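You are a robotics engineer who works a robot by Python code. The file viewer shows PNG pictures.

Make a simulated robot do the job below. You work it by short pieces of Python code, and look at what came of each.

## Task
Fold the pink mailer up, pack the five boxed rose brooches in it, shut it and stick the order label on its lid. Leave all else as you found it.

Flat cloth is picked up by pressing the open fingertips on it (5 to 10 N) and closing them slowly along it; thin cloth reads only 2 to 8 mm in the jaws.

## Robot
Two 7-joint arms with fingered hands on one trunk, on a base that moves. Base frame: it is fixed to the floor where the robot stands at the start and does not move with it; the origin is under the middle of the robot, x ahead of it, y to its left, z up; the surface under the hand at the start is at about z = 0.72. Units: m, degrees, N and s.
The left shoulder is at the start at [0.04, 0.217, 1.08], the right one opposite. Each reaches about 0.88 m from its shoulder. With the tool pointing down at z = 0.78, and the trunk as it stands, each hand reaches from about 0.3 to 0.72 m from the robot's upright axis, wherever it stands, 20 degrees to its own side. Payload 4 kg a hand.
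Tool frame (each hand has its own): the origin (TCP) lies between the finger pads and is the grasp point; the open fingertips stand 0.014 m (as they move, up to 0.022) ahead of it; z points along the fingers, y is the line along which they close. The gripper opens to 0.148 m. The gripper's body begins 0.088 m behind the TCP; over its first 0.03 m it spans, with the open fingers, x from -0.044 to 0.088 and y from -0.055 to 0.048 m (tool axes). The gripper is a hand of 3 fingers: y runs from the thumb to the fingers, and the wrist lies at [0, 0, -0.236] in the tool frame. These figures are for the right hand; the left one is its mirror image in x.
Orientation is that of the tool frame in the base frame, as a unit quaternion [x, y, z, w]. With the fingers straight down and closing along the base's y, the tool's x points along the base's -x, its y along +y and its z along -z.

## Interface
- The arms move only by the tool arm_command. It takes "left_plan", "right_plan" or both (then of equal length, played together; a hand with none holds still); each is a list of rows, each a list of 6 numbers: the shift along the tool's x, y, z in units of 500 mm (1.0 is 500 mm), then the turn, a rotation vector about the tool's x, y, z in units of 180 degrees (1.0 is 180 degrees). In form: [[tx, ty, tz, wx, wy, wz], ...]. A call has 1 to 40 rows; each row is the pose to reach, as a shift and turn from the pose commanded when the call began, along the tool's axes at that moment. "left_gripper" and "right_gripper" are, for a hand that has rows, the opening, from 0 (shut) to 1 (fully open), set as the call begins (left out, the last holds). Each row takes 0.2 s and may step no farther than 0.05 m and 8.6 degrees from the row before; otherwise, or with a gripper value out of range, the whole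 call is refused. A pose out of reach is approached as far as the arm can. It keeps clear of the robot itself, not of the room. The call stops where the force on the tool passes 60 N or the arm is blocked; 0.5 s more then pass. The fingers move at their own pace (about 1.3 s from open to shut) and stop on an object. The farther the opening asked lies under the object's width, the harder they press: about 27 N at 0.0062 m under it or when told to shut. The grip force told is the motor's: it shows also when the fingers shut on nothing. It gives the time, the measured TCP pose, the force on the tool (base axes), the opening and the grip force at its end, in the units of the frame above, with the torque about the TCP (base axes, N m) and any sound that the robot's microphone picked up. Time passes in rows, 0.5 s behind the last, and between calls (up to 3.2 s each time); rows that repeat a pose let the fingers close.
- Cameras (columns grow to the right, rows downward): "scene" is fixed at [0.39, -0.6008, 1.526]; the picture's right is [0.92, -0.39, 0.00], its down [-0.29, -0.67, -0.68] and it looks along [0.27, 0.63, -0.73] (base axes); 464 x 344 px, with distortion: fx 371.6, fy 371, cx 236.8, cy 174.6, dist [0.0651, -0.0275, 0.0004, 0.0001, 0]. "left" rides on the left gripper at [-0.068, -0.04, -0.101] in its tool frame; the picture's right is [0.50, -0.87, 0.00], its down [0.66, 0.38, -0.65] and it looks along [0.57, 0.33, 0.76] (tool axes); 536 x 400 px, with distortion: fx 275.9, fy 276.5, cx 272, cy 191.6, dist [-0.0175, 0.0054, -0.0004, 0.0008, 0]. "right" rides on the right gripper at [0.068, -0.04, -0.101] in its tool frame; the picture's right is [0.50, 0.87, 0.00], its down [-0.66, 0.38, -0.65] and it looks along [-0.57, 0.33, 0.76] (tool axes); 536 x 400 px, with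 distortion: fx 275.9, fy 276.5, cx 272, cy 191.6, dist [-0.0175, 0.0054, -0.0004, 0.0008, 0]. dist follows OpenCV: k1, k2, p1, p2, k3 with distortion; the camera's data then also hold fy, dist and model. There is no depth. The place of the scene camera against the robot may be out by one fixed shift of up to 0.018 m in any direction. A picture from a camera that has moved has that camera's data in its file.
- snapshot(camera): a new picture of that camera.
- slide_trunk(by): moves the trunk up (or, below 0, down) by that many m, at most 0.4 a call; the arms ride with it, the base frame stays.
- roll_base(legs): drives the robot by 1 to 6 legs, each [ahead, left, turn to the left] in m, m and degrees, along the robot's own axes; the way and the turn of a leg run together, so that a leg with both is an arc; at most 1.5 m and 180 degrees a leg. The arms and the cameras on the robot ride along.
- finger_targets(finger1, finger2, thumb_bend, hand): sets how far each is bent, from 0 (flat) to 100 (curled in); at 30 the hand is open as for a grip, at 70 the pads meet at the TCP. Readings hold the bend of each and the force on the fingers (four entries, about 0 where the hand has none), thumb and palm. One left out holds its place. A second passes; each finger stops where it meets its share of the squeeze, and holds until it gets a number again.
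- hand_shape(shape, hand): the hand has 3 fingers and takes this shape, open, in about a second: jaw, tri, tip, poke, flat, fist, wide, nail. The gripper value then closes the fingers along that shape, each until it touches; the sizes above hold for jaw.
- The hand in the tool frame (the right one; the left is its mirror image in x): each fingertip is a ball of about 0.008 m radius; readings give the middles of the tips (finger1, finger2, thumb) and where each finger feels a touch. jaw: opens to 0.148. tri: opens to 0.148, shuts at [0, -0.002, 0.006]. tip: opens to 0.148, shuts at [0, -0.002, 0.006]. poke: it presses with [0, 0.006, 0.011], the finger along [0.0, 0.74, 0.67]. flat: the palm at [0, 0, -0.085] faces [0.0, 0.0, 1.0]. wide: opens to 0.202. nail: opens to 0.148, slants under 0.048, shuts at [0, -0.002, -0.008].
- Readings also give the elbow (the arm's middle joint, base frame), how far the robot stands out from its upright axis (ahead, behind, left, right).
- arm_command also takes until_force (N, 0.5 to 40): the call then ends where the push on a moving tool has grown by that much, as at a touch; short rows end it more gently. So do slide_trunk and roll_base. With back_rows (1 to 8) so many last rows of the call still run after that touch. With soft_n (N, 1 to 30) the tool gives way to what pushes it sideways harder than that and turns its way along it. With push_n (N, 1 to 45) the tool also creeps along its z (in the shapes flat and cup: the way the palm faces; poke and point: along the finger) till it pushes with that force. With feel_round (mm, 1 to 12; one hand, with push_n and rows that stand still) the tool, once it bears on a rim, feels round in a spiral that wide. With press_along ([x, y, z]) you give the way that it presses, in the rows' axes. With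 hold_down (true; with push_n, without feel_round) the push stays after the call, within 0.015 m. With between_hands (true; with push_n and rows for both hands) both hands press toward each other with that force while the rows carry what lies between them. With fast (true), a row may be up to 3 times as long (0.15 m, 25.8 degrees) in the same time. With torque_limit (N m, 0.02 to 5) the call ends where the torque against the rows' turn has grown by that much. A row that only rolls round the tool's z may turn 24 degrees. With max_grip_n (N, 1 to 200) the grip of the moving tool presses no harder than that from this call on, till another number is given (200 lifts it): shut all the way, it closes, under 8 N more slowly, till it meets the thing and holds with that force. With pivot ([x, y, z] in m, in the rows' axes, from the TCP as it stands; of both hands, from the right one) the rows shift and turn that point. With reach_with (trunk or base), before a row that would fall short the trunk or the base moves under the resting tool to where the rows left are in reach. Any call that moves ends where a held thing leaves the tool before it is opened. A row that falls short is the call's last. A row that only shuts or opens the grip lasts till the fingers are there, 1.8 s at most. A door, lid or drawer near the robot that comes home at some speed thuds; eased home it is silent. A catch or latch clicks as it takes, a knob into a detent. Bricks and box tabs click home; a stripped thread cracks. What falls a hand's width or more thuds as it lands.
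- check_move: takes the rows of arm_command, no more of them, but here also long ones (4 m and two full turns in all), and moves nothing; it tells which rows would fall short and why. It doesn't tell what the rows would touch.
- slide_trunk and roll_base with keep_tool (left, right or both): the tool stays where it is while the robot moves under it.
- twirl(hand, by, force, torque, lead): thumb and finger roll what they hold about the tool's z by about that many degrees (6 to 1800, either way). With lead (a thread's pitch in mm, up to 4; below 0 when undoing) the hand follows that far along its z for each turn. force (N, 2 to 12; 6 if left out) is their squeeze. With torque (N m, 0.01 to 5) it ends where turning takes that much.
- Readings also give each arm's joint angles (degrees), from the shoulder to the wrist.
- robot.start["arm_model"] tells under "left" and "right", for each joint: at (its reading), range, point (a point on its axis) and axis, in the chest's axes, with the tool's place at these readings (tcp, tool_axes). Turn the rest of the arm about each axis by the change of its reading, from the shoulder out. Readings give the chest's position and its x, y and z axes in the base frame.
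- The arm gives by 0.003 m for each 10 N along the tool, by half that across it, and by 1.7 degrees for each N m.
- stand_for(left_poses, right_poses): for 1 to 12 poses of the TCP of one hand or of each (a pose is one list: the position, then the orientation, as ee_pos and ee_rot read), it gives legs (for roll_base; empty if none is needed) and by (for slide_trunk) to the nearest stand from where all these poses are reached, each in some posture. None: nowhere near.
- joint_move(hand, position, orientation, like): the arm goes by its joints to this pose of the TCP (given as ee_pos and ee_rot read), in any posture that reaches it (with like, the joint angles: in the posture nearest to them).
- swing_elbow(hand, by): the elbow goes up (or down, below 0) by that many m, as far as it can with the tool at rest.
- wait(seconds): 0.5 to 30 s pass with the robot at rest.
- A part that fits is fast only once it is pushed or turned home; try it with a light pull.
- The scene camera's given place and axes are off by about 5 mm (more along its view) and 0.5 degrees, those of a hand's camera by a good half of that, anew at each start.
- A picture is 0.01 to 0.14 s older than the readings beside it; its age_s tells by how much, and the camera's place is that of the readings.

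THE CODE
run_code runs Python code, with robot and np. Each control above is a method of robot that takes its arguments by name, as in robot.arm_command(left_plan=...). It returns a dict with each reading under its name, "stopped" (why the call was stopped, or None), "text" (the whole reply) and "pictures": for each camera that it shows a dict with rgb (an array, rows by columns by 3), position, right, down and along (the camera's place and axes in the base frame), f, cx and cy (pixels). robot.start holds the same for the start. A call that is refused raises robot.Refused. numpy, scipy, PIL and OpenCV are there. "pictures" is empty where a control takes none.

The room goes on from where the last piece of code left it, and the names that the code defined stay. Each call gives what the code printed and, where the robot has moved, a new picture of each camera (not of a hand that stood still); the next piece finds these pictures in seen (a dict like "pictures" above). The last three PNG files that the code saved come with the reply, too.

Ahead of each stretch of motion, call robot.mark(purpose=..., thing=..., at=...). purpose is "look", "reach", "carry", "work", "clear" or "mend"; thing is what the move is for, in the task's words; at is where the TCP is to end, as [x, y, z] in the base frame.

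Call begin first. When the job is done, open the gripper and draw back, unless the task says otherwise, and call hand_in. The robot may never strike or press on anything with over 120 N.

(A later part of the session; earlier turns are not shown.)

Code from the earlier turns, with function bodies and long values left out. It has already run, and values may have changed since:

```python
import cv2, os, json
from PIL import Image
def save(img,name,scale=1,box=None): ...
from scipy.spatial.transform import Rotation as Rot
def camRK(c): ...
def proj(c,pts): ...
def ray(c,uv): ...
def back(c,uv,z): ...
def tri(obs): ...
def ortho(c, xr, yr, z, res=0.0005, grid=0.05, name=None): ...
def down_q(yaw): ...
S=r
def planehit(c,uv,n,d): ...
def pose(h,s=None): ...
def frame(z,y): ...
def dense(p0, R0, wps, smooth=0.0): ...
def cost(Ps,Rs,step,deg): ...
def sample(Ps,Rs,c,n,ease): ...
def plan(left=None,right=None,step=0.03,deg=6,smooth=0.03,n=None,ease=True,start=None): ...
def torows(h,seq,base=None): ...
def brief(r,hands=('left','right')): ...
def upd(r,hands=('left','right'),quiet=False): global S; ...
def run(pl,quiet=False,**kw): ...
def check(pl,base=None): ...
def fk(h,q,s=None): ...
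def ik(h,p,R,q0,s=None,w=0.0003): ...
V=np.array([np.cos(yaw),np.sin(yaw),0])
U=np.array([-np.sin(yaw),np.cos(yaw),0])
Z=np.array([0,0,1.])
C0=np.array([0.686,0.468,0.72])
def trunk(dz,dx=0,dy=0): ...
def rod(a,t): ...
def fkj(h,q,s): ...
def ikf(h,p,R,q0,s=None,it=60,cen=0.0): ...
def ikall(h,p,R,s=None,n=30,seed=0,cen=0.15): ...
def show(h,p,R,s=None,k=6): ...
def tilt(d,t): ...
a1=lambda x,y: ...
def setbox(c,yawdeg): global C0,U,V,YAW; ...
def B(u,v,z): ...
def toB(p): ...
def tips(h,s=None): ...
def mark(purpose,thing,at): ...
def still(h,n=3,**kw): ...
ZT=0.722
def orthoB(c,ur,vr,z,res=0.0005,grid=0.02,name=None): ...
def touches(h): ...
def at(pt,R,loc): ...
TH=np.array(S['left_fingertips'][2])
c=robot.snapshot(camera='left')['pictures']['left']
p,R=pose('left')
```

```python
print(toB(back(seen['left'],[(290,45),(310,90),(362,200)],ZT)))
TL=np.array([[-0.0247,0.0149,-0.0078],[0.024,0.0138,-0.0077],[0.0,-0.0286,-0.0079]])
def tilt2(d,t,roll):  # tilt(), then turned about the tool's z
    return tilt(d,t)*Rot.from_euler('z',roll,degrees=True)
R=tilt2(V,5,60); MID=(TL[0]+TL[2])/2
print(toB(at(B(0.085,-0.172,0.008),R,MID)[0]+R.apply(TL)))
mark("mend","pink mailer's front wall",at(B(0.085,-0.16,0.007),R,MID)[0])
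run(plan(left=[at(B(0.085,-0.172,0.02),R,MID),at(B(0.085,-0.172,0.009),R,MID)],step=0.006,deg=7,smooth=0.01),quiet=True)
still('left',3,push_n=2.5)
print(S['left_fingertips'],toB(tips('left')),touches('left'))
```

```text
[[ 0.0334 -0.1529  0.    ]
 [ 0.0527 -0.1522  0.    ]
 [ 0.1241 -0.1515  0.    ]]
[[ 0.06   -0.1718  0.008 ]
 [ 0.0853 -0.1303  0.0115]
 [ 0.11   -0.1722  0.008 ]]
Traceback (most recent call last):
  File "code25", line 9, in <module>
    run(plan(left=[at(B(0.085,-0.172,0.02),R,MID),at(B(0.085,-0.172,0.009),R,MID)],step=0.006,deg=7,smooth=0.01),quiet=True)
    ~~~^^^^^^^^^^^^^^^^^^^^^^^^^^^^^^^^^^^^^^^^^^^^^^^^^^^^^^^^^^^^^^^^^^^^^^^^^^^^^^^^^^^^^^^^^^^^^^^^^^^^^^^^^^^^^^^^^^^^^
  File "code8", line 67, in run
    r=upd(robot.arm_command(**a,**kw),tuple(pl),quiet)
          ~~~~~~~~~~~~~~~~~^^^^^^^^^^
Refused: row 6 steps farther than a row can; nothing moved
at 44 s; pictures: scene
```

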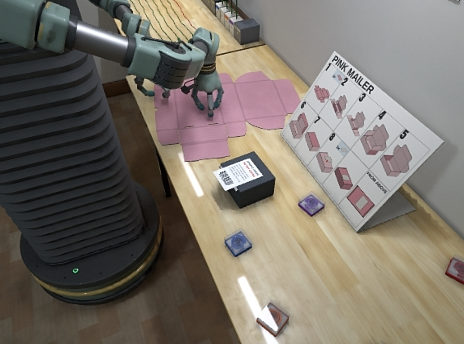

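```python
cl=robot.snapshot(camera='left')['pictures']['left']; cr=robot.snapshot(camera='right')['pictures']['right']
orthoB(cl,(-0.05,0.3),(-0.2,0.1),0.0005,0.0003,name='o0.png')
orthoB(cr,(-0.15,0.15),(-0.08,0.2),0.0005,0.0003,name='o1.png')
```

```text
at 44 s; pictures: o0.png, o1.png
```

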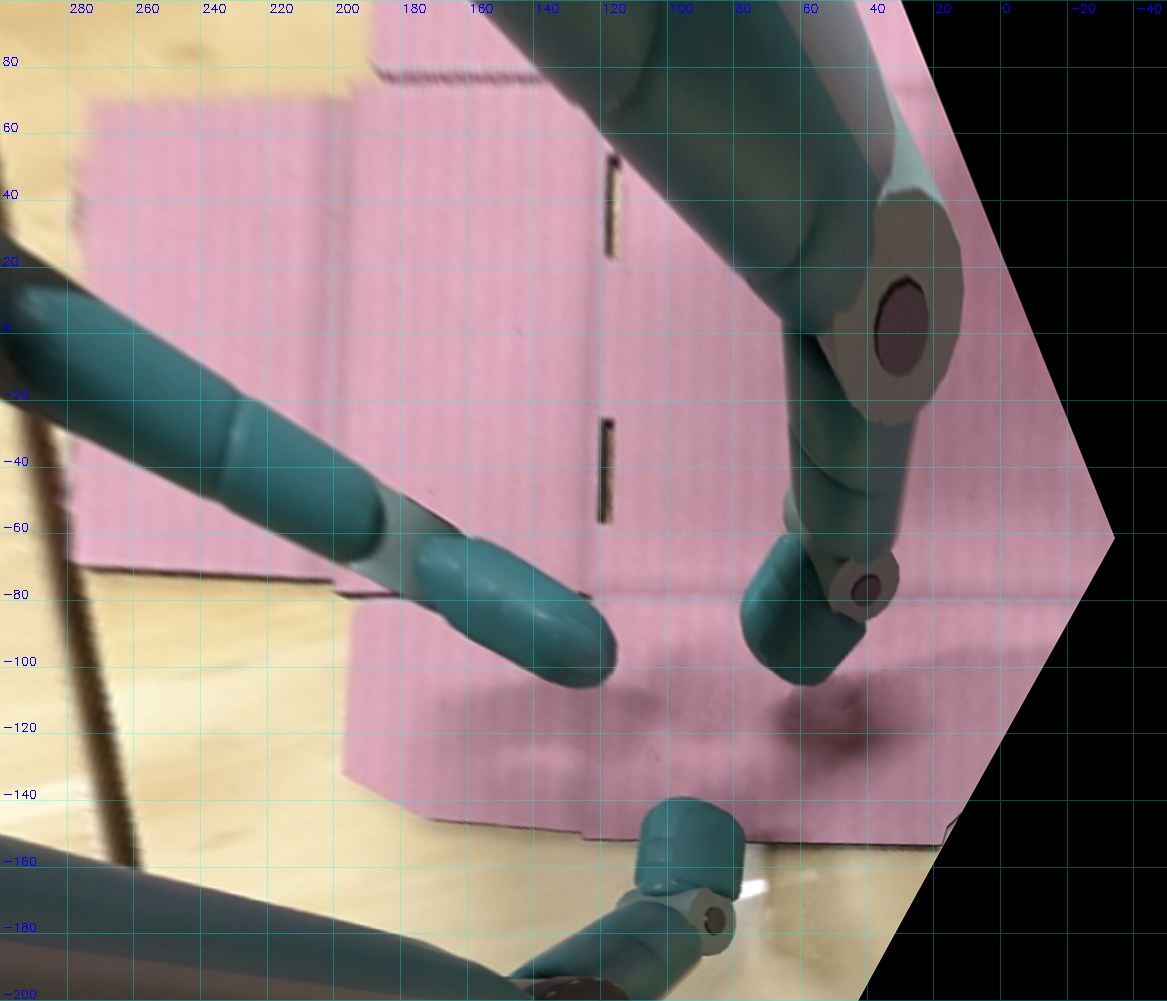

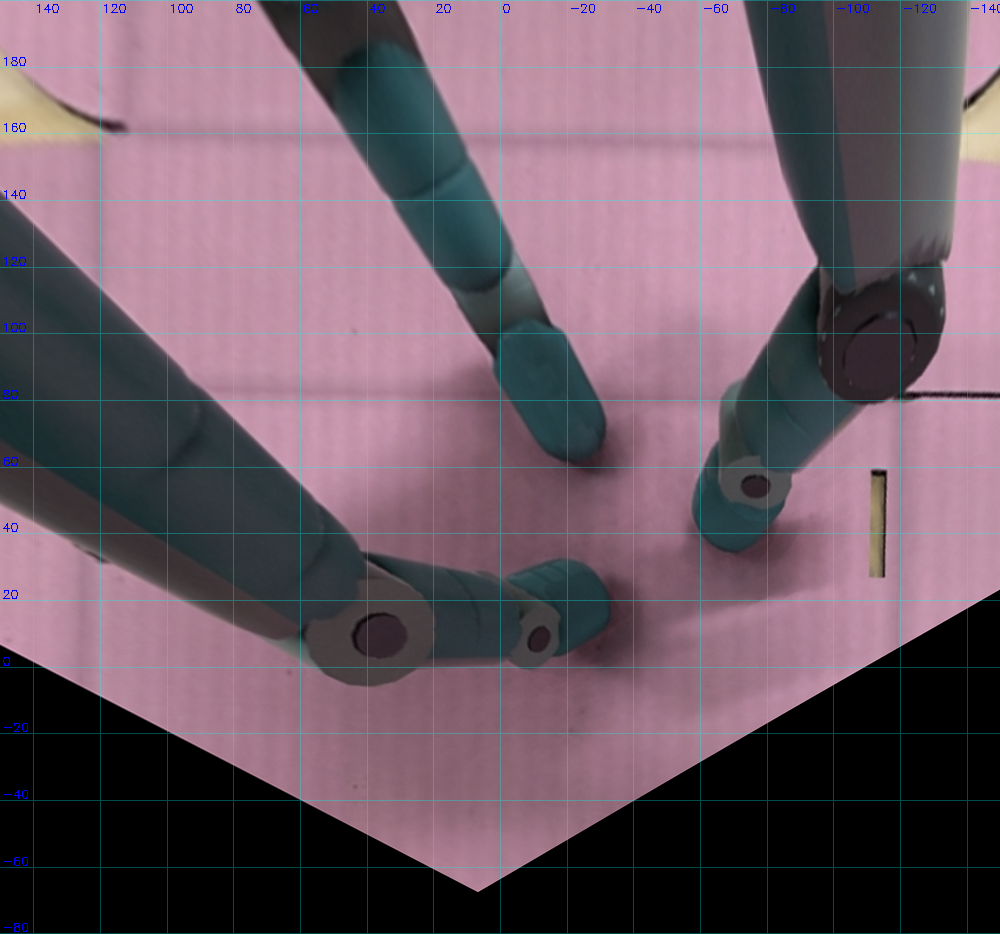

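```python
setbox((0.690,0.4605),-12.1)
print(toB(back(cl,[(290,45),(310,90),(362,200)],ZT)))
still('right',3,push_n=20,hold_down=True)
R=tilt2(V,5,60)
run(plan(left=[at(B(0.07,-0.173,0.02),R,MID),at(B(0.07,-0.173,0.009),R,MID)],step=0.006,deg=6,smooth=0.01),quiet=True)
still('left',3,push_n=2.5)
print(S['left_fingertips'],toB(tips('left')),touches('left'))
```

```text
[[ 0.0301 -0.1562  0.    ]
 [ 0.0495 -0.1558  0.    ]
 [ 0.1208 -0.1561  0.    ]]
t 45.7 stopped: None {}
  right pos [0.7149, 0.414, 0.7357] F [0.1, -0.7, 16.5] M [-0.12, 0.07, 0.02] w 0.0344 gf 0.0 ff [3.8, 3.3, 0.0, 0.0, 9.8, 0.1] q [61.8, 13.5, -89.8, 69.0, 91.5, -88.6, 5.9]
   | left_mean force: [0.01, -0.04, -0.26]
   | right_mean force: [-0.51, -1.96, 14.9]
   | right_touch: [[0.0144, 0.0102, 0.0129], [-0.0147, 0.012, 0.0132], [0.002, -0.0228, 0.0134]]
   | right joints allow a turn about the tool's z of: [160.0, -170.0]
t 50.1 stopped: None {}
  left pos [0.5508, 0.5616, 0.7215] F [-0.8, 0.4, 0.1] M [0.0, -0.02, 0.01] w 0.0411 gf 0.1 ff [0.1, 0.1, 0.1, 0.0, 0.1, 0.1] q [50.2, 28.2, -94.1, 111.1, 72.8, -97.4, 45.6]
   | left_mean force: [0.2, -0.01, 0.12]
   | right_mean force: [0.34, -0.61, 19.27]
   | right_touch: [[0.0238, 0.0129, 0.015], -, [0.0005, -0.0298, 0.0153]]
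   | left joints allow a turn about the tool's z of: [240.0, -130.0]
[[-0.0253, 0.0135, -0.0085], [0.024, 0.0138, -0.0077], [0.0004, -0.0287, -0.0082]] [[ 0.0453 -0.1732  0.0065]
 [ 0.0697 -0.1305  0.0098]
 [ 0.0947 -0.172   0.0063]] []
at 50 s; pictures: scene, left
```

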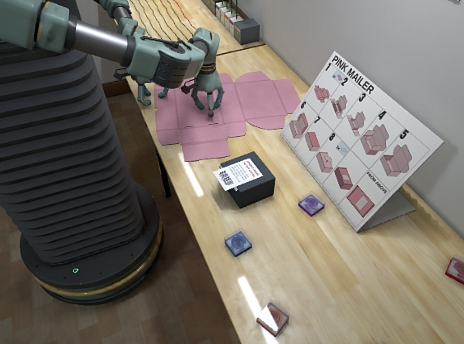

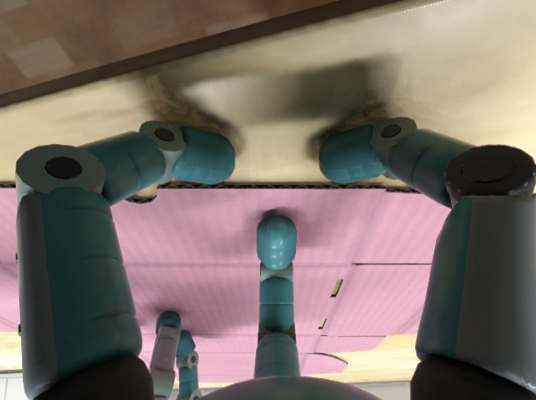

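```python
p,R=pose('left')
print(toB(back(seen['left'],[(230,184),(320,185)],ZT-0.0015)))
run(plan(left=[(p+0.002*V-0.0008*Z,None),(p+0.0115*V-0.0008*Z,None)],step=0.0015,ease=False,smooth=0),push_n=2.5)
print(S['left_fingertips'],toB(tips('left')),touches('left'))
c=robot.snapshot(camera='left')['pictures']['left']
save(c['rgb'],'a.png',5,(130,100,420,290))
```

```text
[[ 0.051  -0.1543 -0.0015]
 [ 0.0942 -0.1536 -0.0015]]
t 52.4 stopped: None {}
  left pos [0.5605, 0.5589, 0.7212] F [-1.7, 0.0, 2.7] M [-0.04, 0.06, 0.01] w 0.0413 gf 0.0 ff [2.1, 0.0, 0.0, 0.0, 0.4, 0.0] q [50.9, 27.6, -93.5, 108.9, 73.5, -96.4, 43.6]
   | left_touch: [[-0.0235, 0.0075, 0.0005], -, [-0.0024, -0.028, 0.0005]]
   | right_touch: [[0.0225, 0.0103, 0.015], [-0.0217, 0.0109, 0.015], [0.0009, -0.0281, 0.0137]]
   | left joints allow a turn about the tool's z of: [230.0, -150.0]
[[-0.0238, 0.0142, -0.0081], [0.025, 0.0148, -0.0078], [0.0004, -0.0287, -0.0082]] [[ 0.0449 -0.1615  0.006 ]
 [ 0.0688 -0.1191  0.0098]
 [ 0.0941 -0.162   0.0059]] [array([ 0.0508, -0.1637, -0.0029]), None, array([ 0.0921, -0.1632, -0.0029])]
at 52 s; pictures: scene, left, a.png
```

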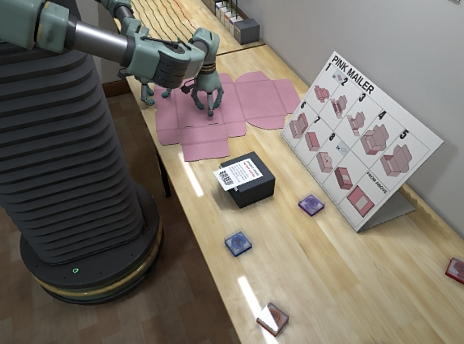

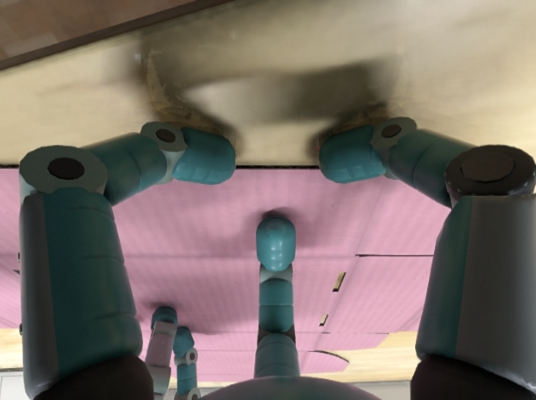

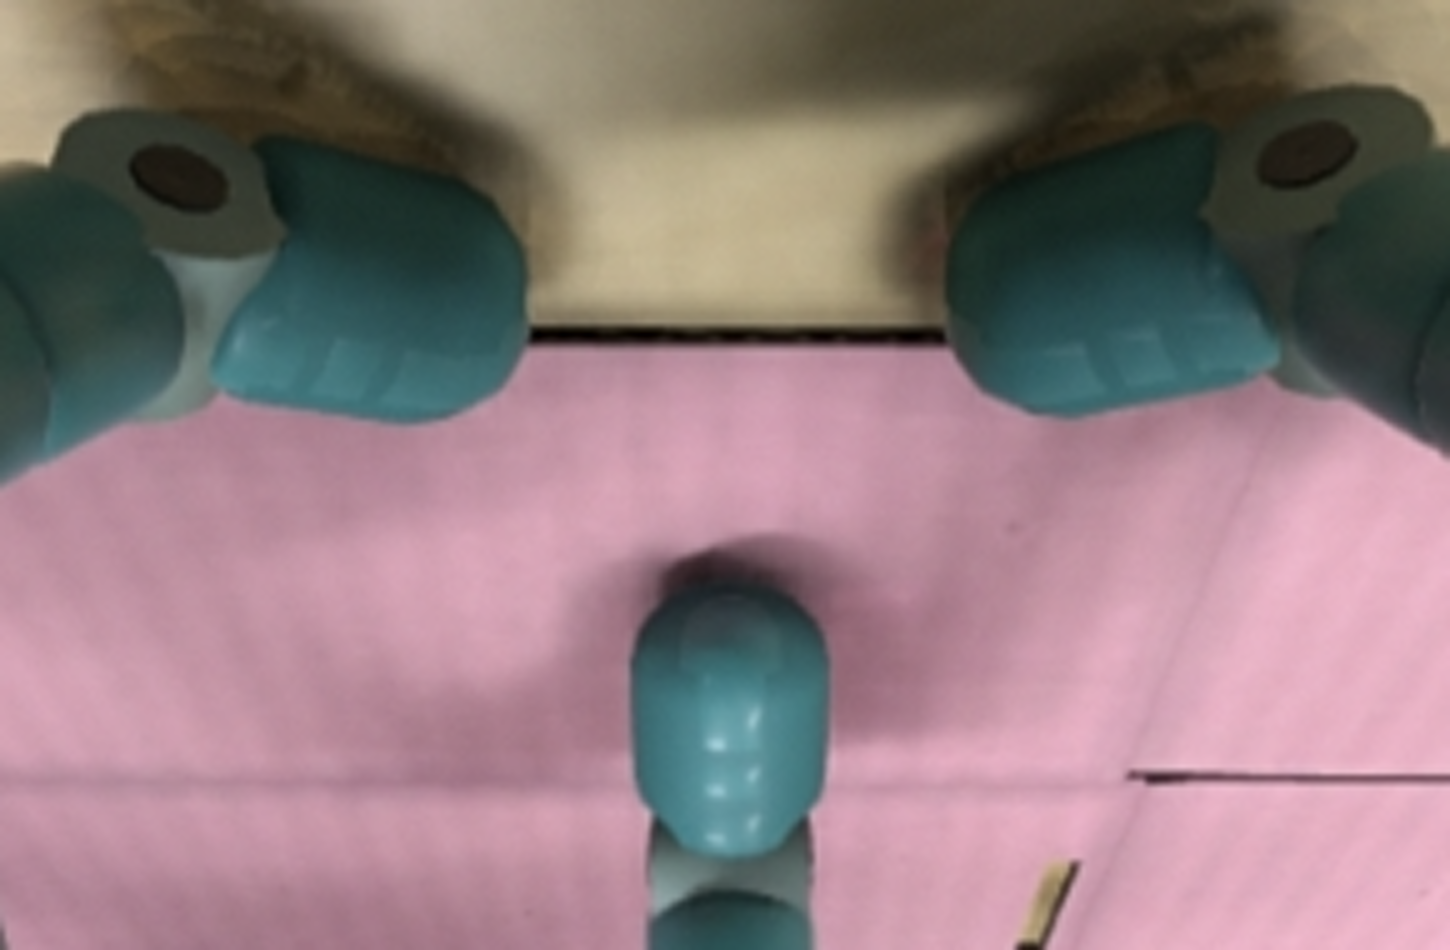

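```python
p,R=pose('left')
run(plan(left=[(p+0.005*V,None)],step=0.001,ease=False,smooth=0),push_n=2.5)
print(S['left_fingertips'],toB(tips('left')),touches('left'))
print(toB(back(seen['left'],[(250,160),(300,160)],ZT-0.0015)))
```

```text
t 54.1 stopped: None {}
  left pos [0.5642, 0.56, 0.7214] F [-6.7, 1.2, 1.8] M [-0.02, 0.07, 0.06] w 0.0418 gf 0.1 ff [3.3, 0.0, 0.1, 0.1, 4.2, 0.1] q [51.1, 27.4, -93.3, 108.2, 74.3, -96.0, 42.9]
   | left_touch: [[-0.0232, 0.0102, -0.0001], -, [0.0052, -0.0249, 0.0002]]
   | right_touch: [[0.0215, 0.0108, 0.0138], [-0.0254, 0.0103, 0.0149], [0.0015, -0.0278, 0.0145]]
   | left joints allow a turn about the tool's z of: [230.0, -150.0]
[[-0.0248, 0.0137, -0.0078], [0.025, 0.0148, -0.0078], [-0.0005, -0.03, -0.0075]] [[ 0.0467 -0.1591  0.006 ]
 [ 0.0707 -0.1156  0.0098]
 [ 0.0967 -0.1599  0.0053]] [array([ 0.0505, -0.1588, -0.0017]), None, array([ 0.0951, -0.1518, -0.0017])]
[[ 0.0602 -0.1587 -0.0015]
 [ 0.0821 -0.1587 -0.0015]]
at 54 s; pictures: scene
```

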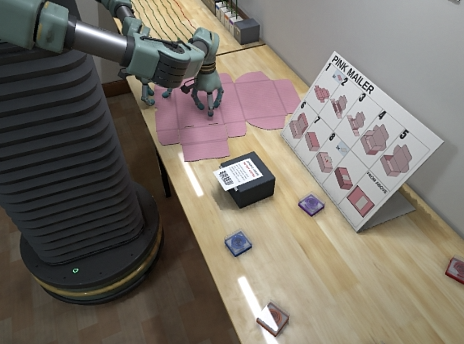

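```python
def arc(p,R,pt,hinge,axis,angs,frac=0.0,dr=None):
    # pt rides with the tool and goes round the hinge; the tool turns by frac of the angle
    loc=R.inv().apply(pt-p); out=[]
    for i,a in enumerate(angs):
        d=Rot.from_rotvec(axis*np.radians(a)).apply(pt-hinge)
        if dr is not None:
            rad=d-axis*(d@axis); d=d+rad/np.linalg.norm(rad)*np.interp(i,[0,len(angs)-1],dr)
        Ri=Rot.from_rotvec(axis*np.radians(a*frac))*R
        out.append((hinge+d-Ri.apply(loc),Ri))
    return out
p,R=pose('left')
mark("work","pink mailer's front wall",p+0.02*Z)
seq=arc(p,R,B(0.07,-0.152,-0.001),B(0,-0.0765,-0.001),U,[1,2.5,4.5,7,10,13,16],0.2,dr=[0,-0.0005])
run({'left':seq})
print(S['left_fingertips'],toB(tips('left')),touches('left'))
```

```text
t 56.2 stopped: None {}
  left pos [0.5682, 0.5611, 0.7388] F [-3.5, 2.2, -3.1] M [0.14, -0.09, 0.13] w 0.0417 gf 0.0 ff [4.5, 0.0, 0.0, 0.0, 4.6, 0.0] q [54.4, 26.9, -93.1, 107.9, 81.6, -98.4, 43.0]
   | left_touch: [[-0.0197, 0.0172, 0.0012], -, [0.0051, -0.0237, -0.0003]]
   | right_touch: [[0.0214, 0.0107, 0.0153], [-0.0226, 0.0133, 0.0145], [0.0023, -0.0279, 0.0154]]
   | left joints allow a turn about the tool's z of: [220.0, -130.0]
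[[-0.0256, 0.0152, -0.0067], [0.025, 0.0148, -0.0078], [0.0004, -0.0289, -0.008]] [[ 0.0468 -0.1549  0.023 ]
 [ 0.0726 -0.1114  0.0256]
 [ 0.098  -0.1546  0.0243]] [array([ 0.0481, -0.1485,  0.0153]), None, array([ 0.0959, -0.1477,  0.0169])]
at 56 s; pictures: scene, left
```

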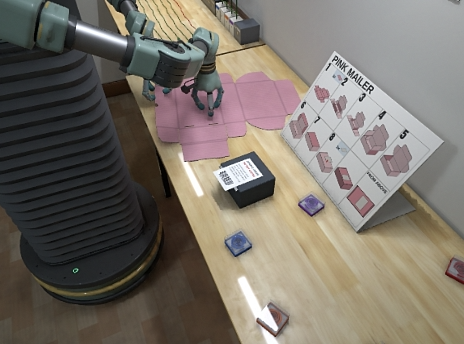

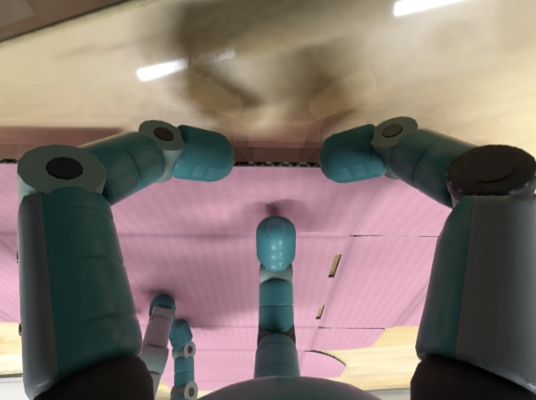

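```python
p,R=pose('left')
pt=np.mean([B(*t) for t in touches('left') if t is not None],0)
seq=arc(p,R,pt,B(0,-0.0765,-0.001),U,np.arange(3,34,3),0.25,dr=[-0.0006,-0.0012])
run({'left':seq+[seq[-1]]*2})
print(S['left_fingertips'],toB(tips('left')),touches('left'))
```

```text
t 59.5 stopped: None {}
  left pos [0.5878, 0.5547, 0.7742] F [-5.0, 2.7, 0.8] M [0.23, -0.06, -0.02] w 0.0413 gf 0.0 ff [5.3, 0.0, 0.0, 0.1, 4.9, 0.0] q [61.6, 23.8, -92.2, 100.7, 99.0, -102.0, 38.7]
   | left_mean force: [-5.64, 3.17, 0.88]
   | left_touch: [[-0.0175, 0.0153, -0.0006], -, [0.0047, -0.0238, -0.0006]]
   | right_mean force: [2.32, 1.36, 19.87]
   | right_touch: [[0.023, 0.0103, 0.0159], [-0.0253, 0.0104, 0.0146], [0.0012, -0.0289, 0.015]]
   | left joints allow a turn about the tool's z of: [210.0, -130.0]
[[-0.0256, 0.0131, -0.0083], [0.025, 0.0148, -0.0078], [-0.0002, -0.0276, -0.0071]] [[ 0.0465 -0.1343  0.062 ]
 [ 0.0703 -0.0899  0.0568]
 [ 0.0945 -0.1328  0.0609]] [array([ 0.0487, -0.1271,  0.0535]), None, array([ 0.0936, -0.1274,  0.0538])]
at 60 s; pictures: scene, left
```

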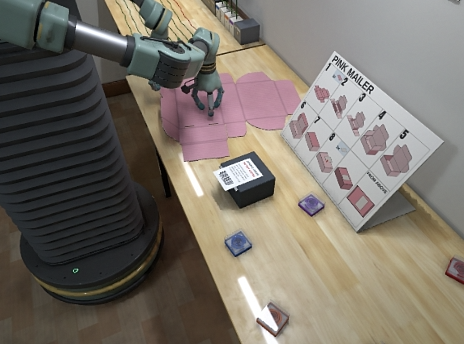

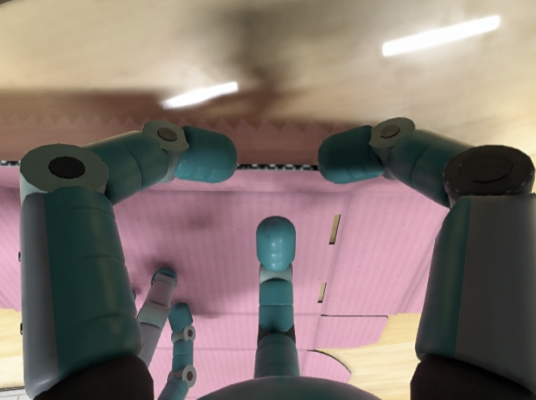

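```python
p,R=pose('left')
pt=np.mean([B(*t) for t in touches('left') if t is not None],0)
mark("work","pink mailer's front wall",p+0.058*V+0.02*Z)
seq=arc(p,R,pt,B(0,-0.0765,-0.001),U,np.arange(4,53,4),0.1,dr=[-0.0002,-0.0008])
run({'left':seq})
print(S['left_fingertips'],toB(tips('left')),touches('left'))
```

```text
t 62.8 stopped: None {}
  left pos [0.6508, 0.5417, 0.7913] F [-3.3, -0.6, 1.1] M [0.0, 0.01, -0.04] w 0.0413 gf 0.1 ff [2.5, 0.0, 0.0, 0.0, 0.1, 0.0] q [66.0, 17.0, -89.7, 81.5, 110.3, -105.1, 26.6]
   | left_touch: [[-0.0188, 0.016, -0.0003], -, -]
   | right_touch: [[0.0228, 0.0101, 0.0152], -, [0.0012, -0.028, 0.0149]]
   | left joints allow a turn about the tool's z of: [210.0, -170.0]
[[-0.0249, 0.0156, -0.0082], [0.025, 0.0148, -0.0078], [0.0004, -0.0287, -0.0081]] [[ 0.0453 -0.0673  0.0801]
 [ 0.0708 -0.0253  0.0712]
 [ 0.0963 -0.0674  0.08  ]] [array([ 0.048 , -0.0635,  0.0712]), None, None]
at 63 s; pictures: scene, left
```

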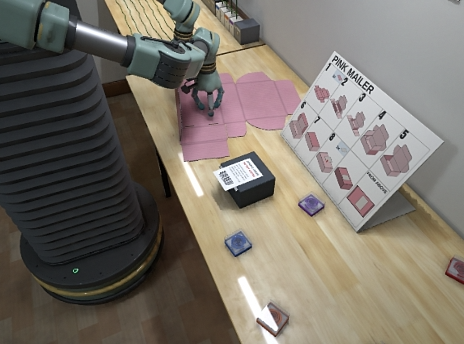

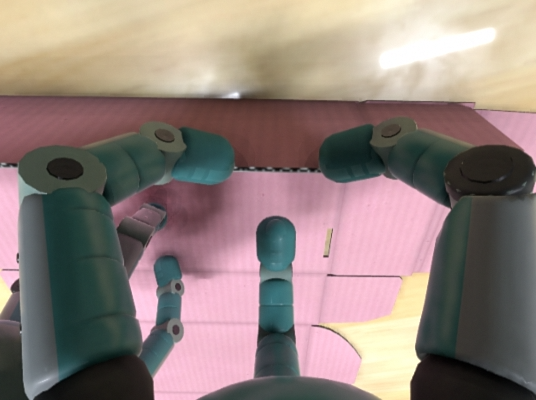

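```python
p,R=pose('left')
R2=tilt2(V,0,60)
tgt=at(B(0.14,-0.10,0.105),R2,MID)
mark("clear","pink mailer's front wall",tgt[0])
run(plan(left=[(p-0.006*V+0.008*Z,None),tgt],step=0.015,smooth=0.01))
print(toB(tips('left')))
```

```text
t 64.7 stopped: None {}
  left pos [0.6354, 0.6162, 0.8213] F [-0.3, -0.4, 0.2] M [-0.01, -0.01, 0.0] w 0.0409 gf 0.2 ff [0.0, 0.0, 0.1, 0.0, 0.0, 0.0] q [65.1, 33.8, -87.5, 105.7, 98.5, -102.1, 32.7]
   | right_touch: [[0.0229, 0.0119, 0.0153], -, [0.0012, -0.028, 0.0151]]
   | left joints allow a turn about the tool's z of: [210.0, -140.0]
[[ 0.1166 -0.0998  0.1069]
 [ 0.1406 -0.057   0.1071]
 [ 0.1658 -0.1002  0.1074]]
at 65 s; pictures: scene, left
```

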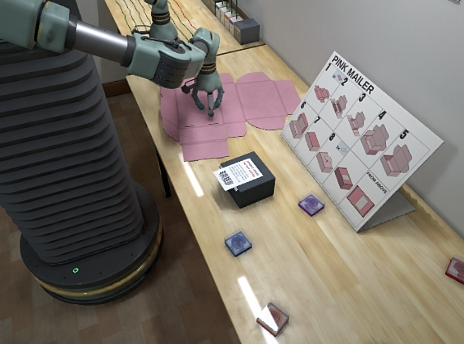

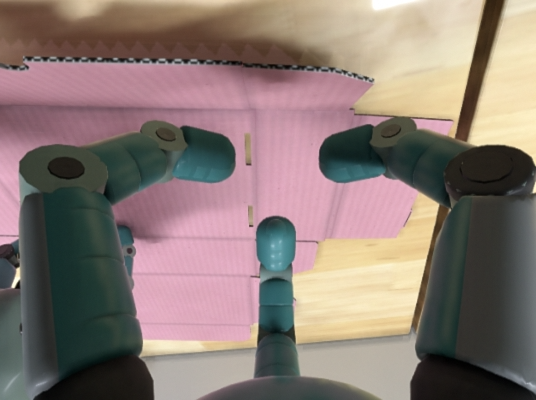

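```python
HW=0.0765; HL=0.120; HH=0.075
ANG=dict(F=0,Bk=0,FL=0,FR=0,BL=0,BR=0,SL=0,SR=0,R1L=0,R2L=0,R1R=0,R2R=0,Lid=0,DL=0,DR=0,T=0)
def hingeT(pt,ax,a):
    R=rod(np.array(ax,float),np.radians(a)); T=np.eye(4); T[:3,:3]=R; T[:3,3]=np.array(pt)-R@np.array(pt,float); return T
def panelsT(A):
    # flat coordinates here are (v,u,z), right handed
    T={'base':np.eye(4)}
    T['F']=hingeT((-HW,0,0),(0,1,0),A['F']); T['Bk']=hingeT((HW,0,0),(0,-1,0),A['Bk'])
    T['Lid']=T['Bk']@hingeT((HW+0.0758,0,0),(0,-1,0),A['Lid']); T['T']=T['Lid']@hingeT((0.302,0,0),(0,-1,0),A['T'])
    for s,n in ((1,'L'),(-1,'R')):
        T['F'+n]=T['F']@hingeT((0,s*0.1185,0),(s,0,0),A['F'+n]); T['B'+n]=T['Bk']@hingeT((0,s*0.1185,0),(s,0,0),A['B'+n])
        T['S'+n]=hingeT((0,s*0.1205,0),(s,0,0),A['S'+n]); T['R1'+n]=T['S'+n]@hingeT((0,s*0.1955,0),(s,0,0),A['R1'+n])
        T['R2'+n]=T['R1'+n]@hingeT((0,s*0.2015,0),(s,0,0),A['R2'+n]); T['D'+n]=T['Lid']@hingeT((0,s*0.111,0),(s,0,0),A['D'+n])
    return T
FLAT={'base':[(-HW,-.1205),(-HW,.1205),(HW,.1205),(HW,-.1205)],
 'F':[(-HW,-.1185),(-HW,.1185),(-.152,.1185),(-.152,.014),(-.141,.006),(-.141,-.006),(-.152,-.014),(-.152,-.1185)],
 'Bk':[(HW,-.1185),(HW,.1185),(.1523,.1185),(.1523,-.1185)],
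 'Lid':[(.1523,-.111),(.1523,.111),(.302,.111),(.302,-.111)],
 'T':[(.302,-.105),(.302,.105),(.352,.105),(.365,.099),(.371,.086),(.371,-.086),(.365,-.099),(.352,-.105)]}
for s,n in ((1,'L'),(-1,'R')):
    ear=[(.0795,.1185),(.0795,.184),(.084,.19),(.133,.19),(.1465,.164),(.150,.1185)]
    FLAT['F'+n]=[(-a,s*b) for a,b in ear]; FLAT['B'+n]=[(a,s*b) for a,b in ear]
    FLAT['S'+n]=[(-.077,s*.1205),(-.077,s*.1955),(.077,s*.1955),(.077,s*.1205)]
    FLAT['R1'+n]=[(-.074,s*.1955),(-.074,s*.2015),(.074,s*.2015),(.074,s*.1955)]
    FLAT['R2'+n]=[(a,s*b) for a,b in [(-.074,.2015),(-.071,.275),(-.055,.275),(-.054,.278),(-.027,.278),(-.026,.275),(.026,.275),(.027,.278),(.054,.278),(.055,.275),(.071,.275),(.074,.2015)]]
    FLAT['D'+n]=[(a,s*b) for a,b in [(.154,.111),(.159,.125),(.169,.139),(.19,.158),(.217,.176),(.273,.176),(.296,.111)]]
def pw(name,vu,A=None,zz=0.0):
    T=panelsT(A or ANG)[name]; q=np.atleast_2d(vu); p=np.c_[q,np.full(len(q),zz),np.ones(len(q))]@T.T
    return C0+p[:,0:1]*V+p[:,1:2]*U+p[:,2:3]*Z
def overlay(c,A=None,name=None,scale=2.5,box=None,only=None):
    im=c['rgb']; x0,y0=0,0
    if box: x0,y0,x1,y1=box; im=im[y0:y1,x0:x1]
    im=np.ascontiguousarray(cv2.resize(im,None,fx=scale,fy=scale,interpolation=cv2.INTER_CUBIC))
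    for k,pl in FLAT.items():
        if only and k not in only: continue
        W=pw(k,pl,A); W=np.r_[W,W[:1]]
        for a,b in zip(W[:-1],W[1:]):
            uv=proj(c,np.linspace(a,b,8))
            for m,n_ in zip(uv[:-1],uv[1:]):
                if m[0]<-5000 or n_[0]<-5000: continue
                f=lambda q:tuple(int(x) for x in np.clip(((q-[x0,y0]+0.5)*scale-0.5)*16,-1e6,1e6))
                cv2.line(im,f(m),f(n_),(255,255,0),1,cv2.LINE_AA,4)
    if name: Image.fromarray(im).save(name)
    return im
def fitang(key,panel,obs,A=None,rng=np.arange(-20,190,0.25)):
    # obs: (camera, pixel, (flat point a, flat point b)): the pixel lies on that edge
    A=dict(A or ANG); best=[]
    for a in rng:
        A[key]=a; e=0
        for c,uv,seg in obs:
            q=proj(c,np.linspace(*pw(panel,[seg[0],seg[-1]],A),120)); e+=np.min(np.sum((q-uv)**2,1))
        best.append(e)
    i=int(np.argmin(best)); return rng[i],np.sqrt(best[i]/len(obs))
c=seen['left']
print(fitang('F','F',[(c,(140,62),[(-.152,.02),(-.152,.118)]),(c,(230,65),[(-.152,.02),(-.152,.118)])]))
ANG['F']=fitang('F','F',[(c,(140,62),[(-.152,.02),(-.152,.118)])])[0]
overlay(c,name='a.png'); overlay(seen['scene'],name='b.png',scale=6,box=(130,40,320,180))
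```

```text
(np.float64(49.75), np.float64(3.1733092175369175))
at 65 s; pictures: a.png, b.png
```

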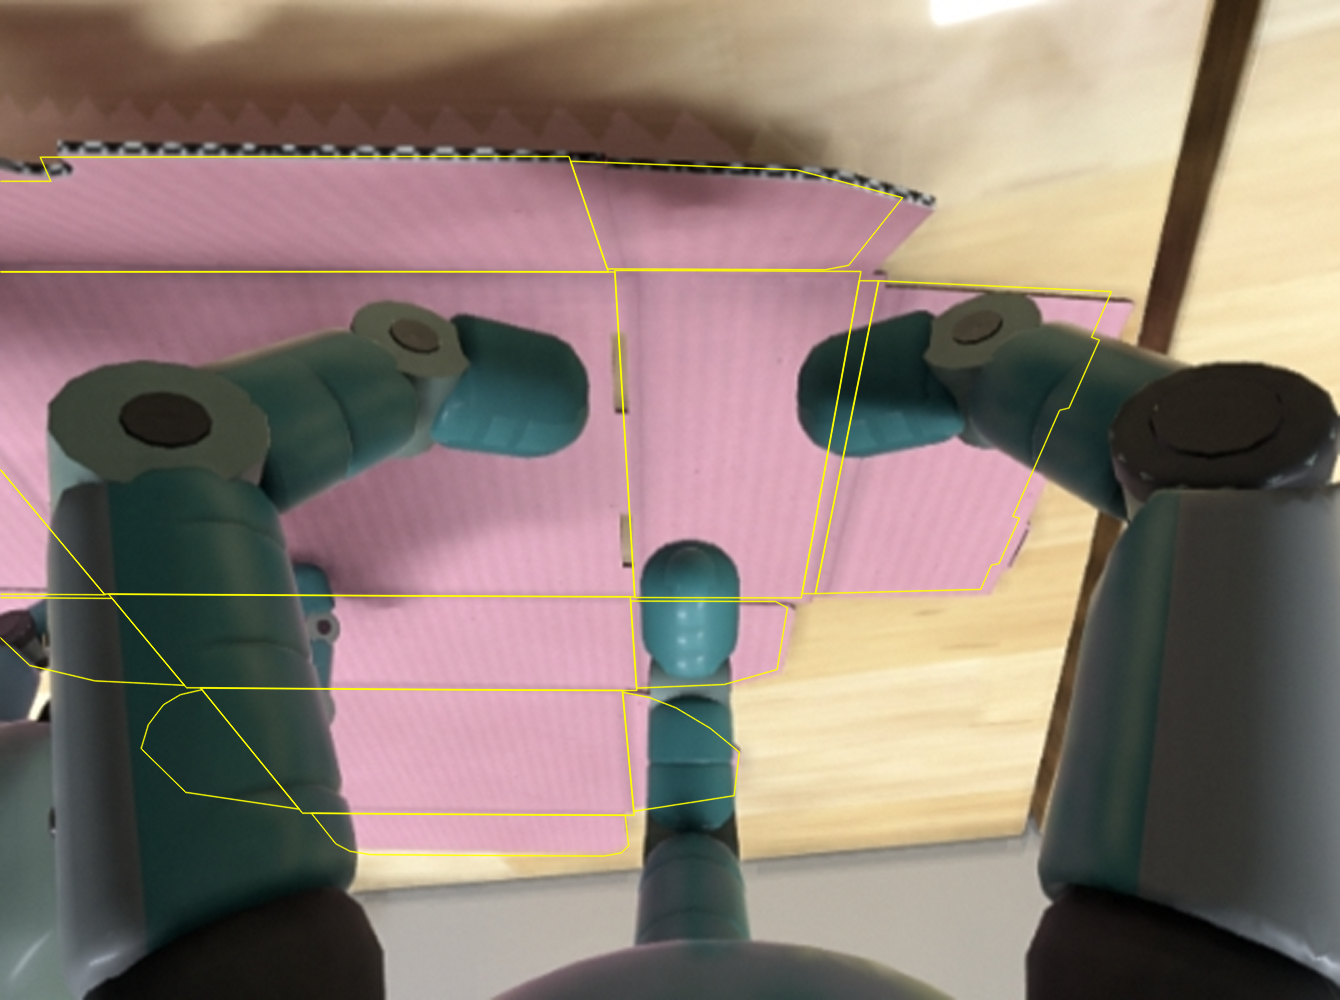

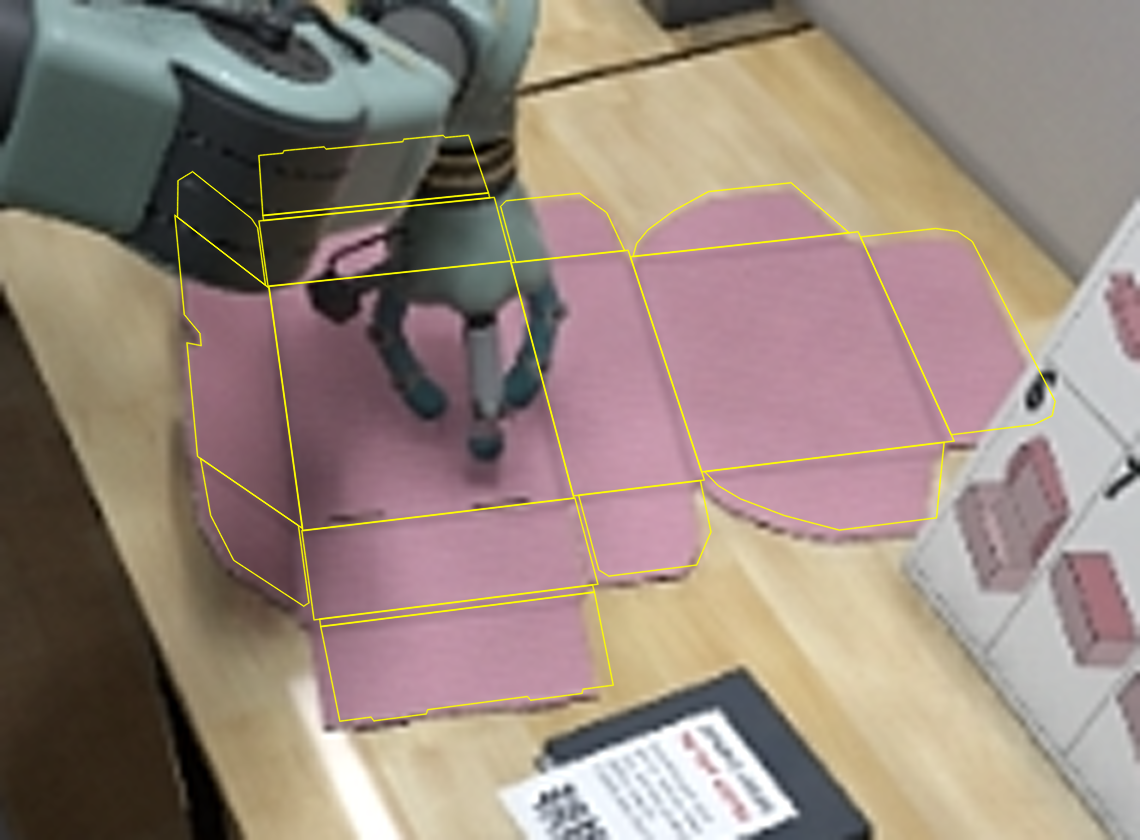

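```python
from matplotlib.path import Path as MPath
```

```text
Traceback (most recent call last):
  File "code35", line 2, in <module>
    from matplotlib.path import Path as MPath
ModuleNotFoundError: No module named 'matplotlib'
at 65 s; pictures: none, as the robot has not moved
```

```python
def chain(tip,slant=None):
    tip=np.array(tip,float); r=np.hypot(*tip[:2]); z=tip[2]
    if slant is None:
        slant=72 if (z<-0.005 and r<0.04) else np.interp(r,[0.008,0.026,0.082,0.11],[25,18,-15,-35])
    s=np.radians(slant); d=np.array([r+0.0235*np.sin(s),z-0.0235*np.cos(s)]); b=np.array([0.038,-0.093])
    L1,L2=0.052,0.034; e=d-b; D=min(np.linalg.norm(e),L1+L2-1e-5); a=(L1*L1-L2*L2+D*D)/(2*D); hh=np.sqrt(max(0,L1*L1-a*a))
    eu=e/np.linalg.norm(e); m=b+a*eu+hh*np.array([eu[1],-eu[0]])
    return [b,m,d,np.array([r,z])]
def spheres(h,tp,slants=None):
    # spheres of the hand in the tool frame: name, centre, radius
    sx=1 if h=='right' else -1; out=[]
    for i,(nm,dr) in enumerate((('f1',(0.866*sx,0.5)),('f2',(-0.866*sx,0.5)),('th',(0,-1)))):
        ch=[np.array([dr[0]*q[0],dr[1]*q[0],q[1]]) for q in chain(tp[i],None if slants is None else slants[i])]
        for k,(a,b,rad,n) in enumerate(((ch[0],ch[1],0.0105,8),(ch[1],ch[2],0.009,6),(ch[2],ch[3],0.0085,5))):
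            for t in np.linspace(0,1,n): out.append((nm+('-prox','-mid','-tip')[k],a+(b-a)*t,rad))
        out.append(('palm',np.array([dr[0]*0.034,dr[1]*0.034,-0.112]),0.022))
    for z,rad in ((-0.125,0.04),(-0.15,0.038),(-0.175,0.035),(-0.2,0.04)): out.append(('body',np.array([0,0,z]),rad))
    out.append(('wrist',np.array([0,0,-0.24]),0.068))
    out.append(('cam',np.array([0.073*sx,-0.042,-0.108]),0.018)); out.append(('cam',np.array([0.05*sx,-0.029,-0.115]),0.012))
    return [o[0] for o in out],np.array([o[1] for o in out]),np.array([o[2] for o in out])
def jawtips(h,r,z=0.006):
    sx=1 if h=='right' else -1; r=np.broadcast_to(r,3); z=np.broadcast_to(z,3)
    return np.array([[0.866*sx*r[0],0.5*r[0],z[0]],[-0.866*sx*r[1],0.5*r[1],z[1]],[0,-r[2],z[2]]])
def polydist(poly,q):
    poly=np.array(poly); a=poly; b=np.roll(poly,-1,0); e=b-a
    t=np.clip(((q[:,None]-a)*e).sum(2)/(e*e).sum(1),0,1); d=np.linalg.norm(q[:,None]-(a+t[...,None]*e),axis=2).min(1)
    y=q[:,1:2]; cr=((a[:,1]>y)!=(b[:,1]>y))&(q[:,0:1]<a[:,0]+(y-a[:,1])*e[:,0]/np.where(e[:,1]==0,1e-12,e[:,1]))
    return np.where(cr.sum(1)%2==1,0,d)
def world_spheres(h,p,R,tp,q0=None,s=None,slants=None):
    nm,c,r=spheres(h,tp,slants); W=p+R.apply(c); q=None
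    if q0 is not None:
        q,e=ikf(h,p,R,q0,s); pts=fkj(h,q,s or S)[2]; nm=list(nm)
        if e>0.002: print('   ik short',h,round(e,4),q.round(0))
        for t in np.linspace(0.3,0.85,4): nm.append('forearm'); W=np.r_[W,[pts[3]+(pts[5]-pts[3])*t]]; r=np.r_[r,0.045]
        nm.append('elbow'); W=np.r_[W,[pts[3]]]; r=np.r_[r,0.075]
    return nm,W,r,q
def clear(sp,A=None,lim=0.012,other=None,skip=()):
    nm,W,r=sp[:3]; T=panelsT(A or ANG); b=toB(W); X=np.c_[b[:,1],b[:,0],b[:,2],np.ones(len(b))]; res={}
    def put(k,d):
        for i in np.where(d<lim)[0]:
            key=nm[i]+':'+k; res[key]=min(res.get(key,1),d[i])
    for k,pl in FLAT.items():
        if k in skip: continue
        L=X@np.linalg.inv(T[k]).T; put(k,np.hypot(polydist(pl,L[:,:2]),L[:,2]+0.0009)-r-0.0009)
    if 'table' not in skip: put('table',np.where(W[:,0]>0.492-r,b[:,2]+0.0018-r,1))
    if other is not None:
        D=np.linalg.norm(W[:,None]-other[1],axis=2)-r[:,None]-other[2]; i,j=np.unravel_index(D.argmin(),D.shape)
        if D[i,j]<0.04: res[nm[i]+':other '+other[0][j]]=D[i,j]
    return ' '.join('%s=%.0f'%(k,v*1000) for k,v in sorted(res.items(),key=lambda kv:kv[1]))
def now_sp(h): return world_spheres(h,*pose(h),np.array(S[h+'_fingertips']),np.array(S[h+'_joint angles']))
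spR=now_sp('right')
for a in (110,120,125,130,135,140,150,170): print(a,clear(spR,{**ANG,'F':a},skip=('base','table','Bk')))
Rw=tilt2(V,12,60)
def onF(a,u,rad=0.064,off=0.0105): return pw('F',[(-HW-rad,u)],{**ANG,'F':a},-off)[0]
q=np.array(S['left_joint angles'])
for a in (40,50,70,90,110,125,140):
    p,R=at(onF(a,0.085),Rw,MID); sp=world_spheres('left',p,R,TL,q); q=sp[3]
    print(a,toB(p),q.round(0),clear(sp,{**ANG,'F':max(a,50)},other=spR))
```

```text
110 
120 
125 f1-prox:F=10 f1-mid:F=12
130 f1-prox:F=5 f1-mid:F=6
135 f1-prox:F=1 f1-mid:F=3
140 f1-prox:F=1 f1-mid:F=1
150 f1-mid:F=1 f1-tip:F=8 f1-prox:F=10
170 f1-tip:F=2 f1-mid:F=10
40 [ 0.0852 -0.1168  0.0284] [ 52.  30. -91. 112.  70. -97.  43.] f2-tip:F=7 th-tip:F=11 f1-tip:F=11
50 [ 0.0852 -0.1102  0.0375] [ 53.  30. -90. 112.  72. -98.  43.] th-tip:F=0 f1-tip:F=0 th-tip:FL=3 f1-mid:F=6 th-mid:FL=7 th-mid:F=10
70 [ 0.0852 -0.0928  0.0518] [ 56.  29. -89. 110.  75. -98.  42.] th-tip:F=0 f1-tip:F=1 th-tip:FL=3 th-mid:FL=10 f1-mid:F=10
90 [ 0.0852 -0.0716  0.0593] [ 57.  28. -88. 107.  77. -97.  39.] th-tip:F=0 f1-tip:F=0 th-tip:FL=4
110 [ 0.0852 -0.049   0.059 ] [ 58.  26. -87. 102.  78. -96.  35.] th-tip:F=0 f1-tip:F=0 th-tip:FL=4
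125 [ 0.0852 -0.0329  0.0537] [ 58.  25. -87.  98.  78. -94.  31.] th-tip:F=0 f1-tip:F=0 th-tip:FL=4 wrist:other wrist=39
140 [ 0.0852 -0.0188  0.0444] [ 58.  23. -86.  93.  77. -92.  28.] f1-tip:F=0 th-tip:F=0 th-tip:FL=4 f1-mid:F=11 th-mid:FL=11 wrist:other wrist=28
at 65 s; pictures: none, as the robot has not moved
```

```python
w=[at(B(0.10,-0.148,0.085),Rw,MID),at(B(0.085,-0.146,0.045),Rw,MID)]+[at(onF(a,0.085),Rw,MID) for a in range(50,143,4)]
mark("work","pink mailer's front wall",w[-1][0])
pl=plan(left=w,step=0.014,smooth=0.008); print(len(pl['left']))
print([clear(world_spheres('left',p,R,TL),{**ANG,'F':50},lim=0.004) for p,R in pl['left'][:10]])
pl['left']+= [pl['left'][-1]]*2
run(pl)
print(S['left_fingertips'],toB(tips('left')),touches('left'),touches('right'))
```

```text
17
['', '', '', '', '', '', '', '', 'th-tip:F=0 f1-tip:F=1 th-tip:FL=3', 'f1-mid:F=-9 f1-tip:F=-8 th-tip:FL=-7 th-mid:FL=-6 th-tip:F=-5 th-mid:F=1']
t 69.0 stopped: None {}
  left pos [0.6884, 0.5441, 0.7669] F [-6.9, 0.9, 5.6] M [0.01, 0.07, -0.13] w 0.0418 gf 0.0 ff [6.6, 0.1, 0.0, 0.0, 2.5, 0.0] q [58.5, 23.1, -87.0, 93.4, 77.1, -91.3, 28.3]
   | left_mean force: [-6.59, 1.39, 4.05]
   | left_touch: [[-0.0182, 0.0157, -0.0013], -, [0.0051, -0.0225, -0.0016]]
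   | right_mean force: [1.61, 1.1, 19.92]
   | right_touch: [[0.0242, 0.0114, 0.015], [-0.0224, 0.0122, 0.0157], [0.0024, -0.0282, 0.0155]]
   | left joints allow a turn about the tool's z of: [200.0, -150.0]
[[-0.0252, 0.0133, -0.0087], [0.025, 0.0148, -0.0078], [0.0004, -0.0287, -0.0081]] [[ 0.0575 -0.036   0.0503]
 [ 0.0808  0.0077  0.0585]
 [ 0.1066 -0.0342  0.0499]] [array([ 0.0588, -0.0273,  0.0446]), None, array([ 0.1035, -0.0259,  0.045 ])] [array([-0.0288,  0.0099,  0.0008]), array([-0.0272,  0.0565,  0.0003]), array([-0.068 ,  0.0323,  0.0001])]
at 69 s; pictures: scene, right, left
```

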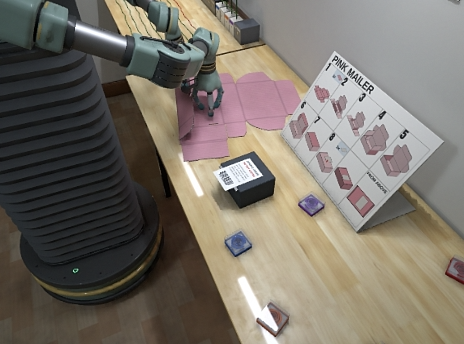

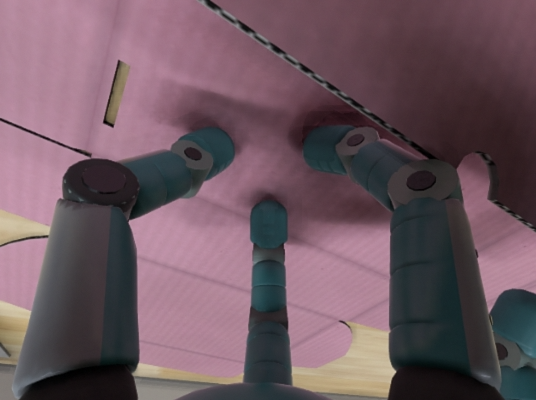

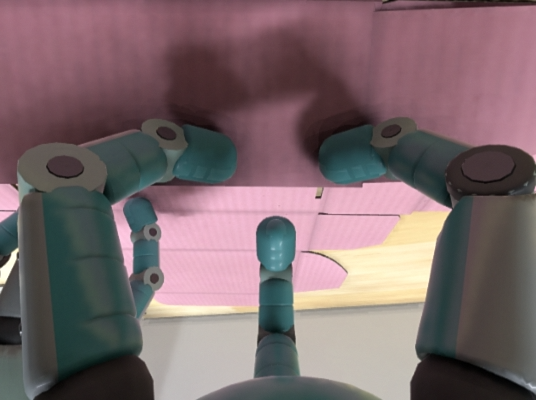

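```python
w=[at(onF(a,0.085),Rw,MID) for a in range(130,85,-5)]+[at(B(0.09,-0.103,0.08),Rw,MID),at(B(0.12,-0.105,0.12),tilt2(V,0,60),MID)]
mark("clear","pink mailer's front wall",w[-1][0])
run(plan(left=w,step=0.014,smooth=0.008))
```

```text
t 71.4 stopped: None {}
  left pos [0.6279, 0.5999, 0.8327] F [0.3, 0.7, 0.5] M [0.01, 0.0, 0.04] w 0.0414 gf 0.1 ff [0.0, 0.0, 0.0, 0.0, 0.1, 0.0] q [67.2, 32.2, -89.2, 107.7, 99.7, -102.5, 36.9]
   | right_touch: [[0.0228, 0.0119, 0.0151], -, [0.0007, -0.0295, 0.0151]]
   | left joints allow a turn about the tool's z of: [210.0, -140.0]
at 71 s; pictures: scene, right, left
```

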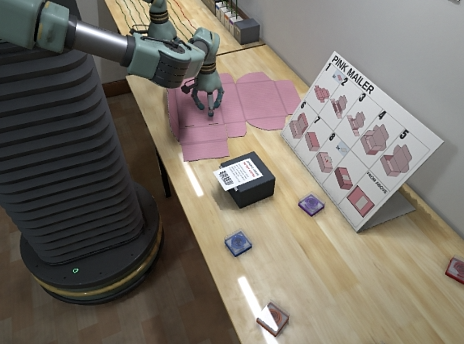

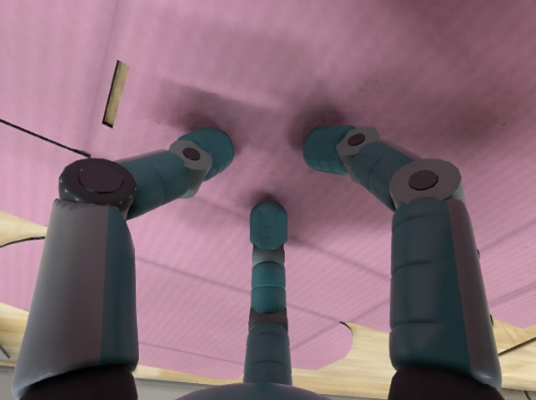

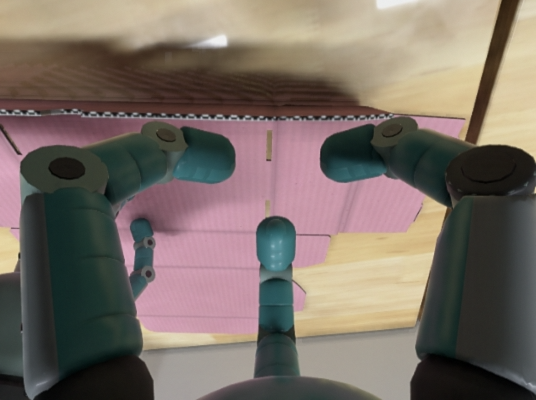

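```python
c=seen['left']; P5=dict(seen)
print(fitang('F','F',[(c,(100,116),[(-.152,.02),(-.152,.118)]),(c,(250,118),[(-.152,.02),(-.152,.118)])]))
ANG['F']=fitang('F','F',[(c,(100,116),[(-.152,.02),(-.152,.118)]),(c,(250,118),[(-.152,.02),(-.152,.118)])])[0]
overlay(c,name='a.png')
```

```text
(np.float64(70.5), np.float64(0.7229863262491574))
at 71 s; pictures: a.png
```

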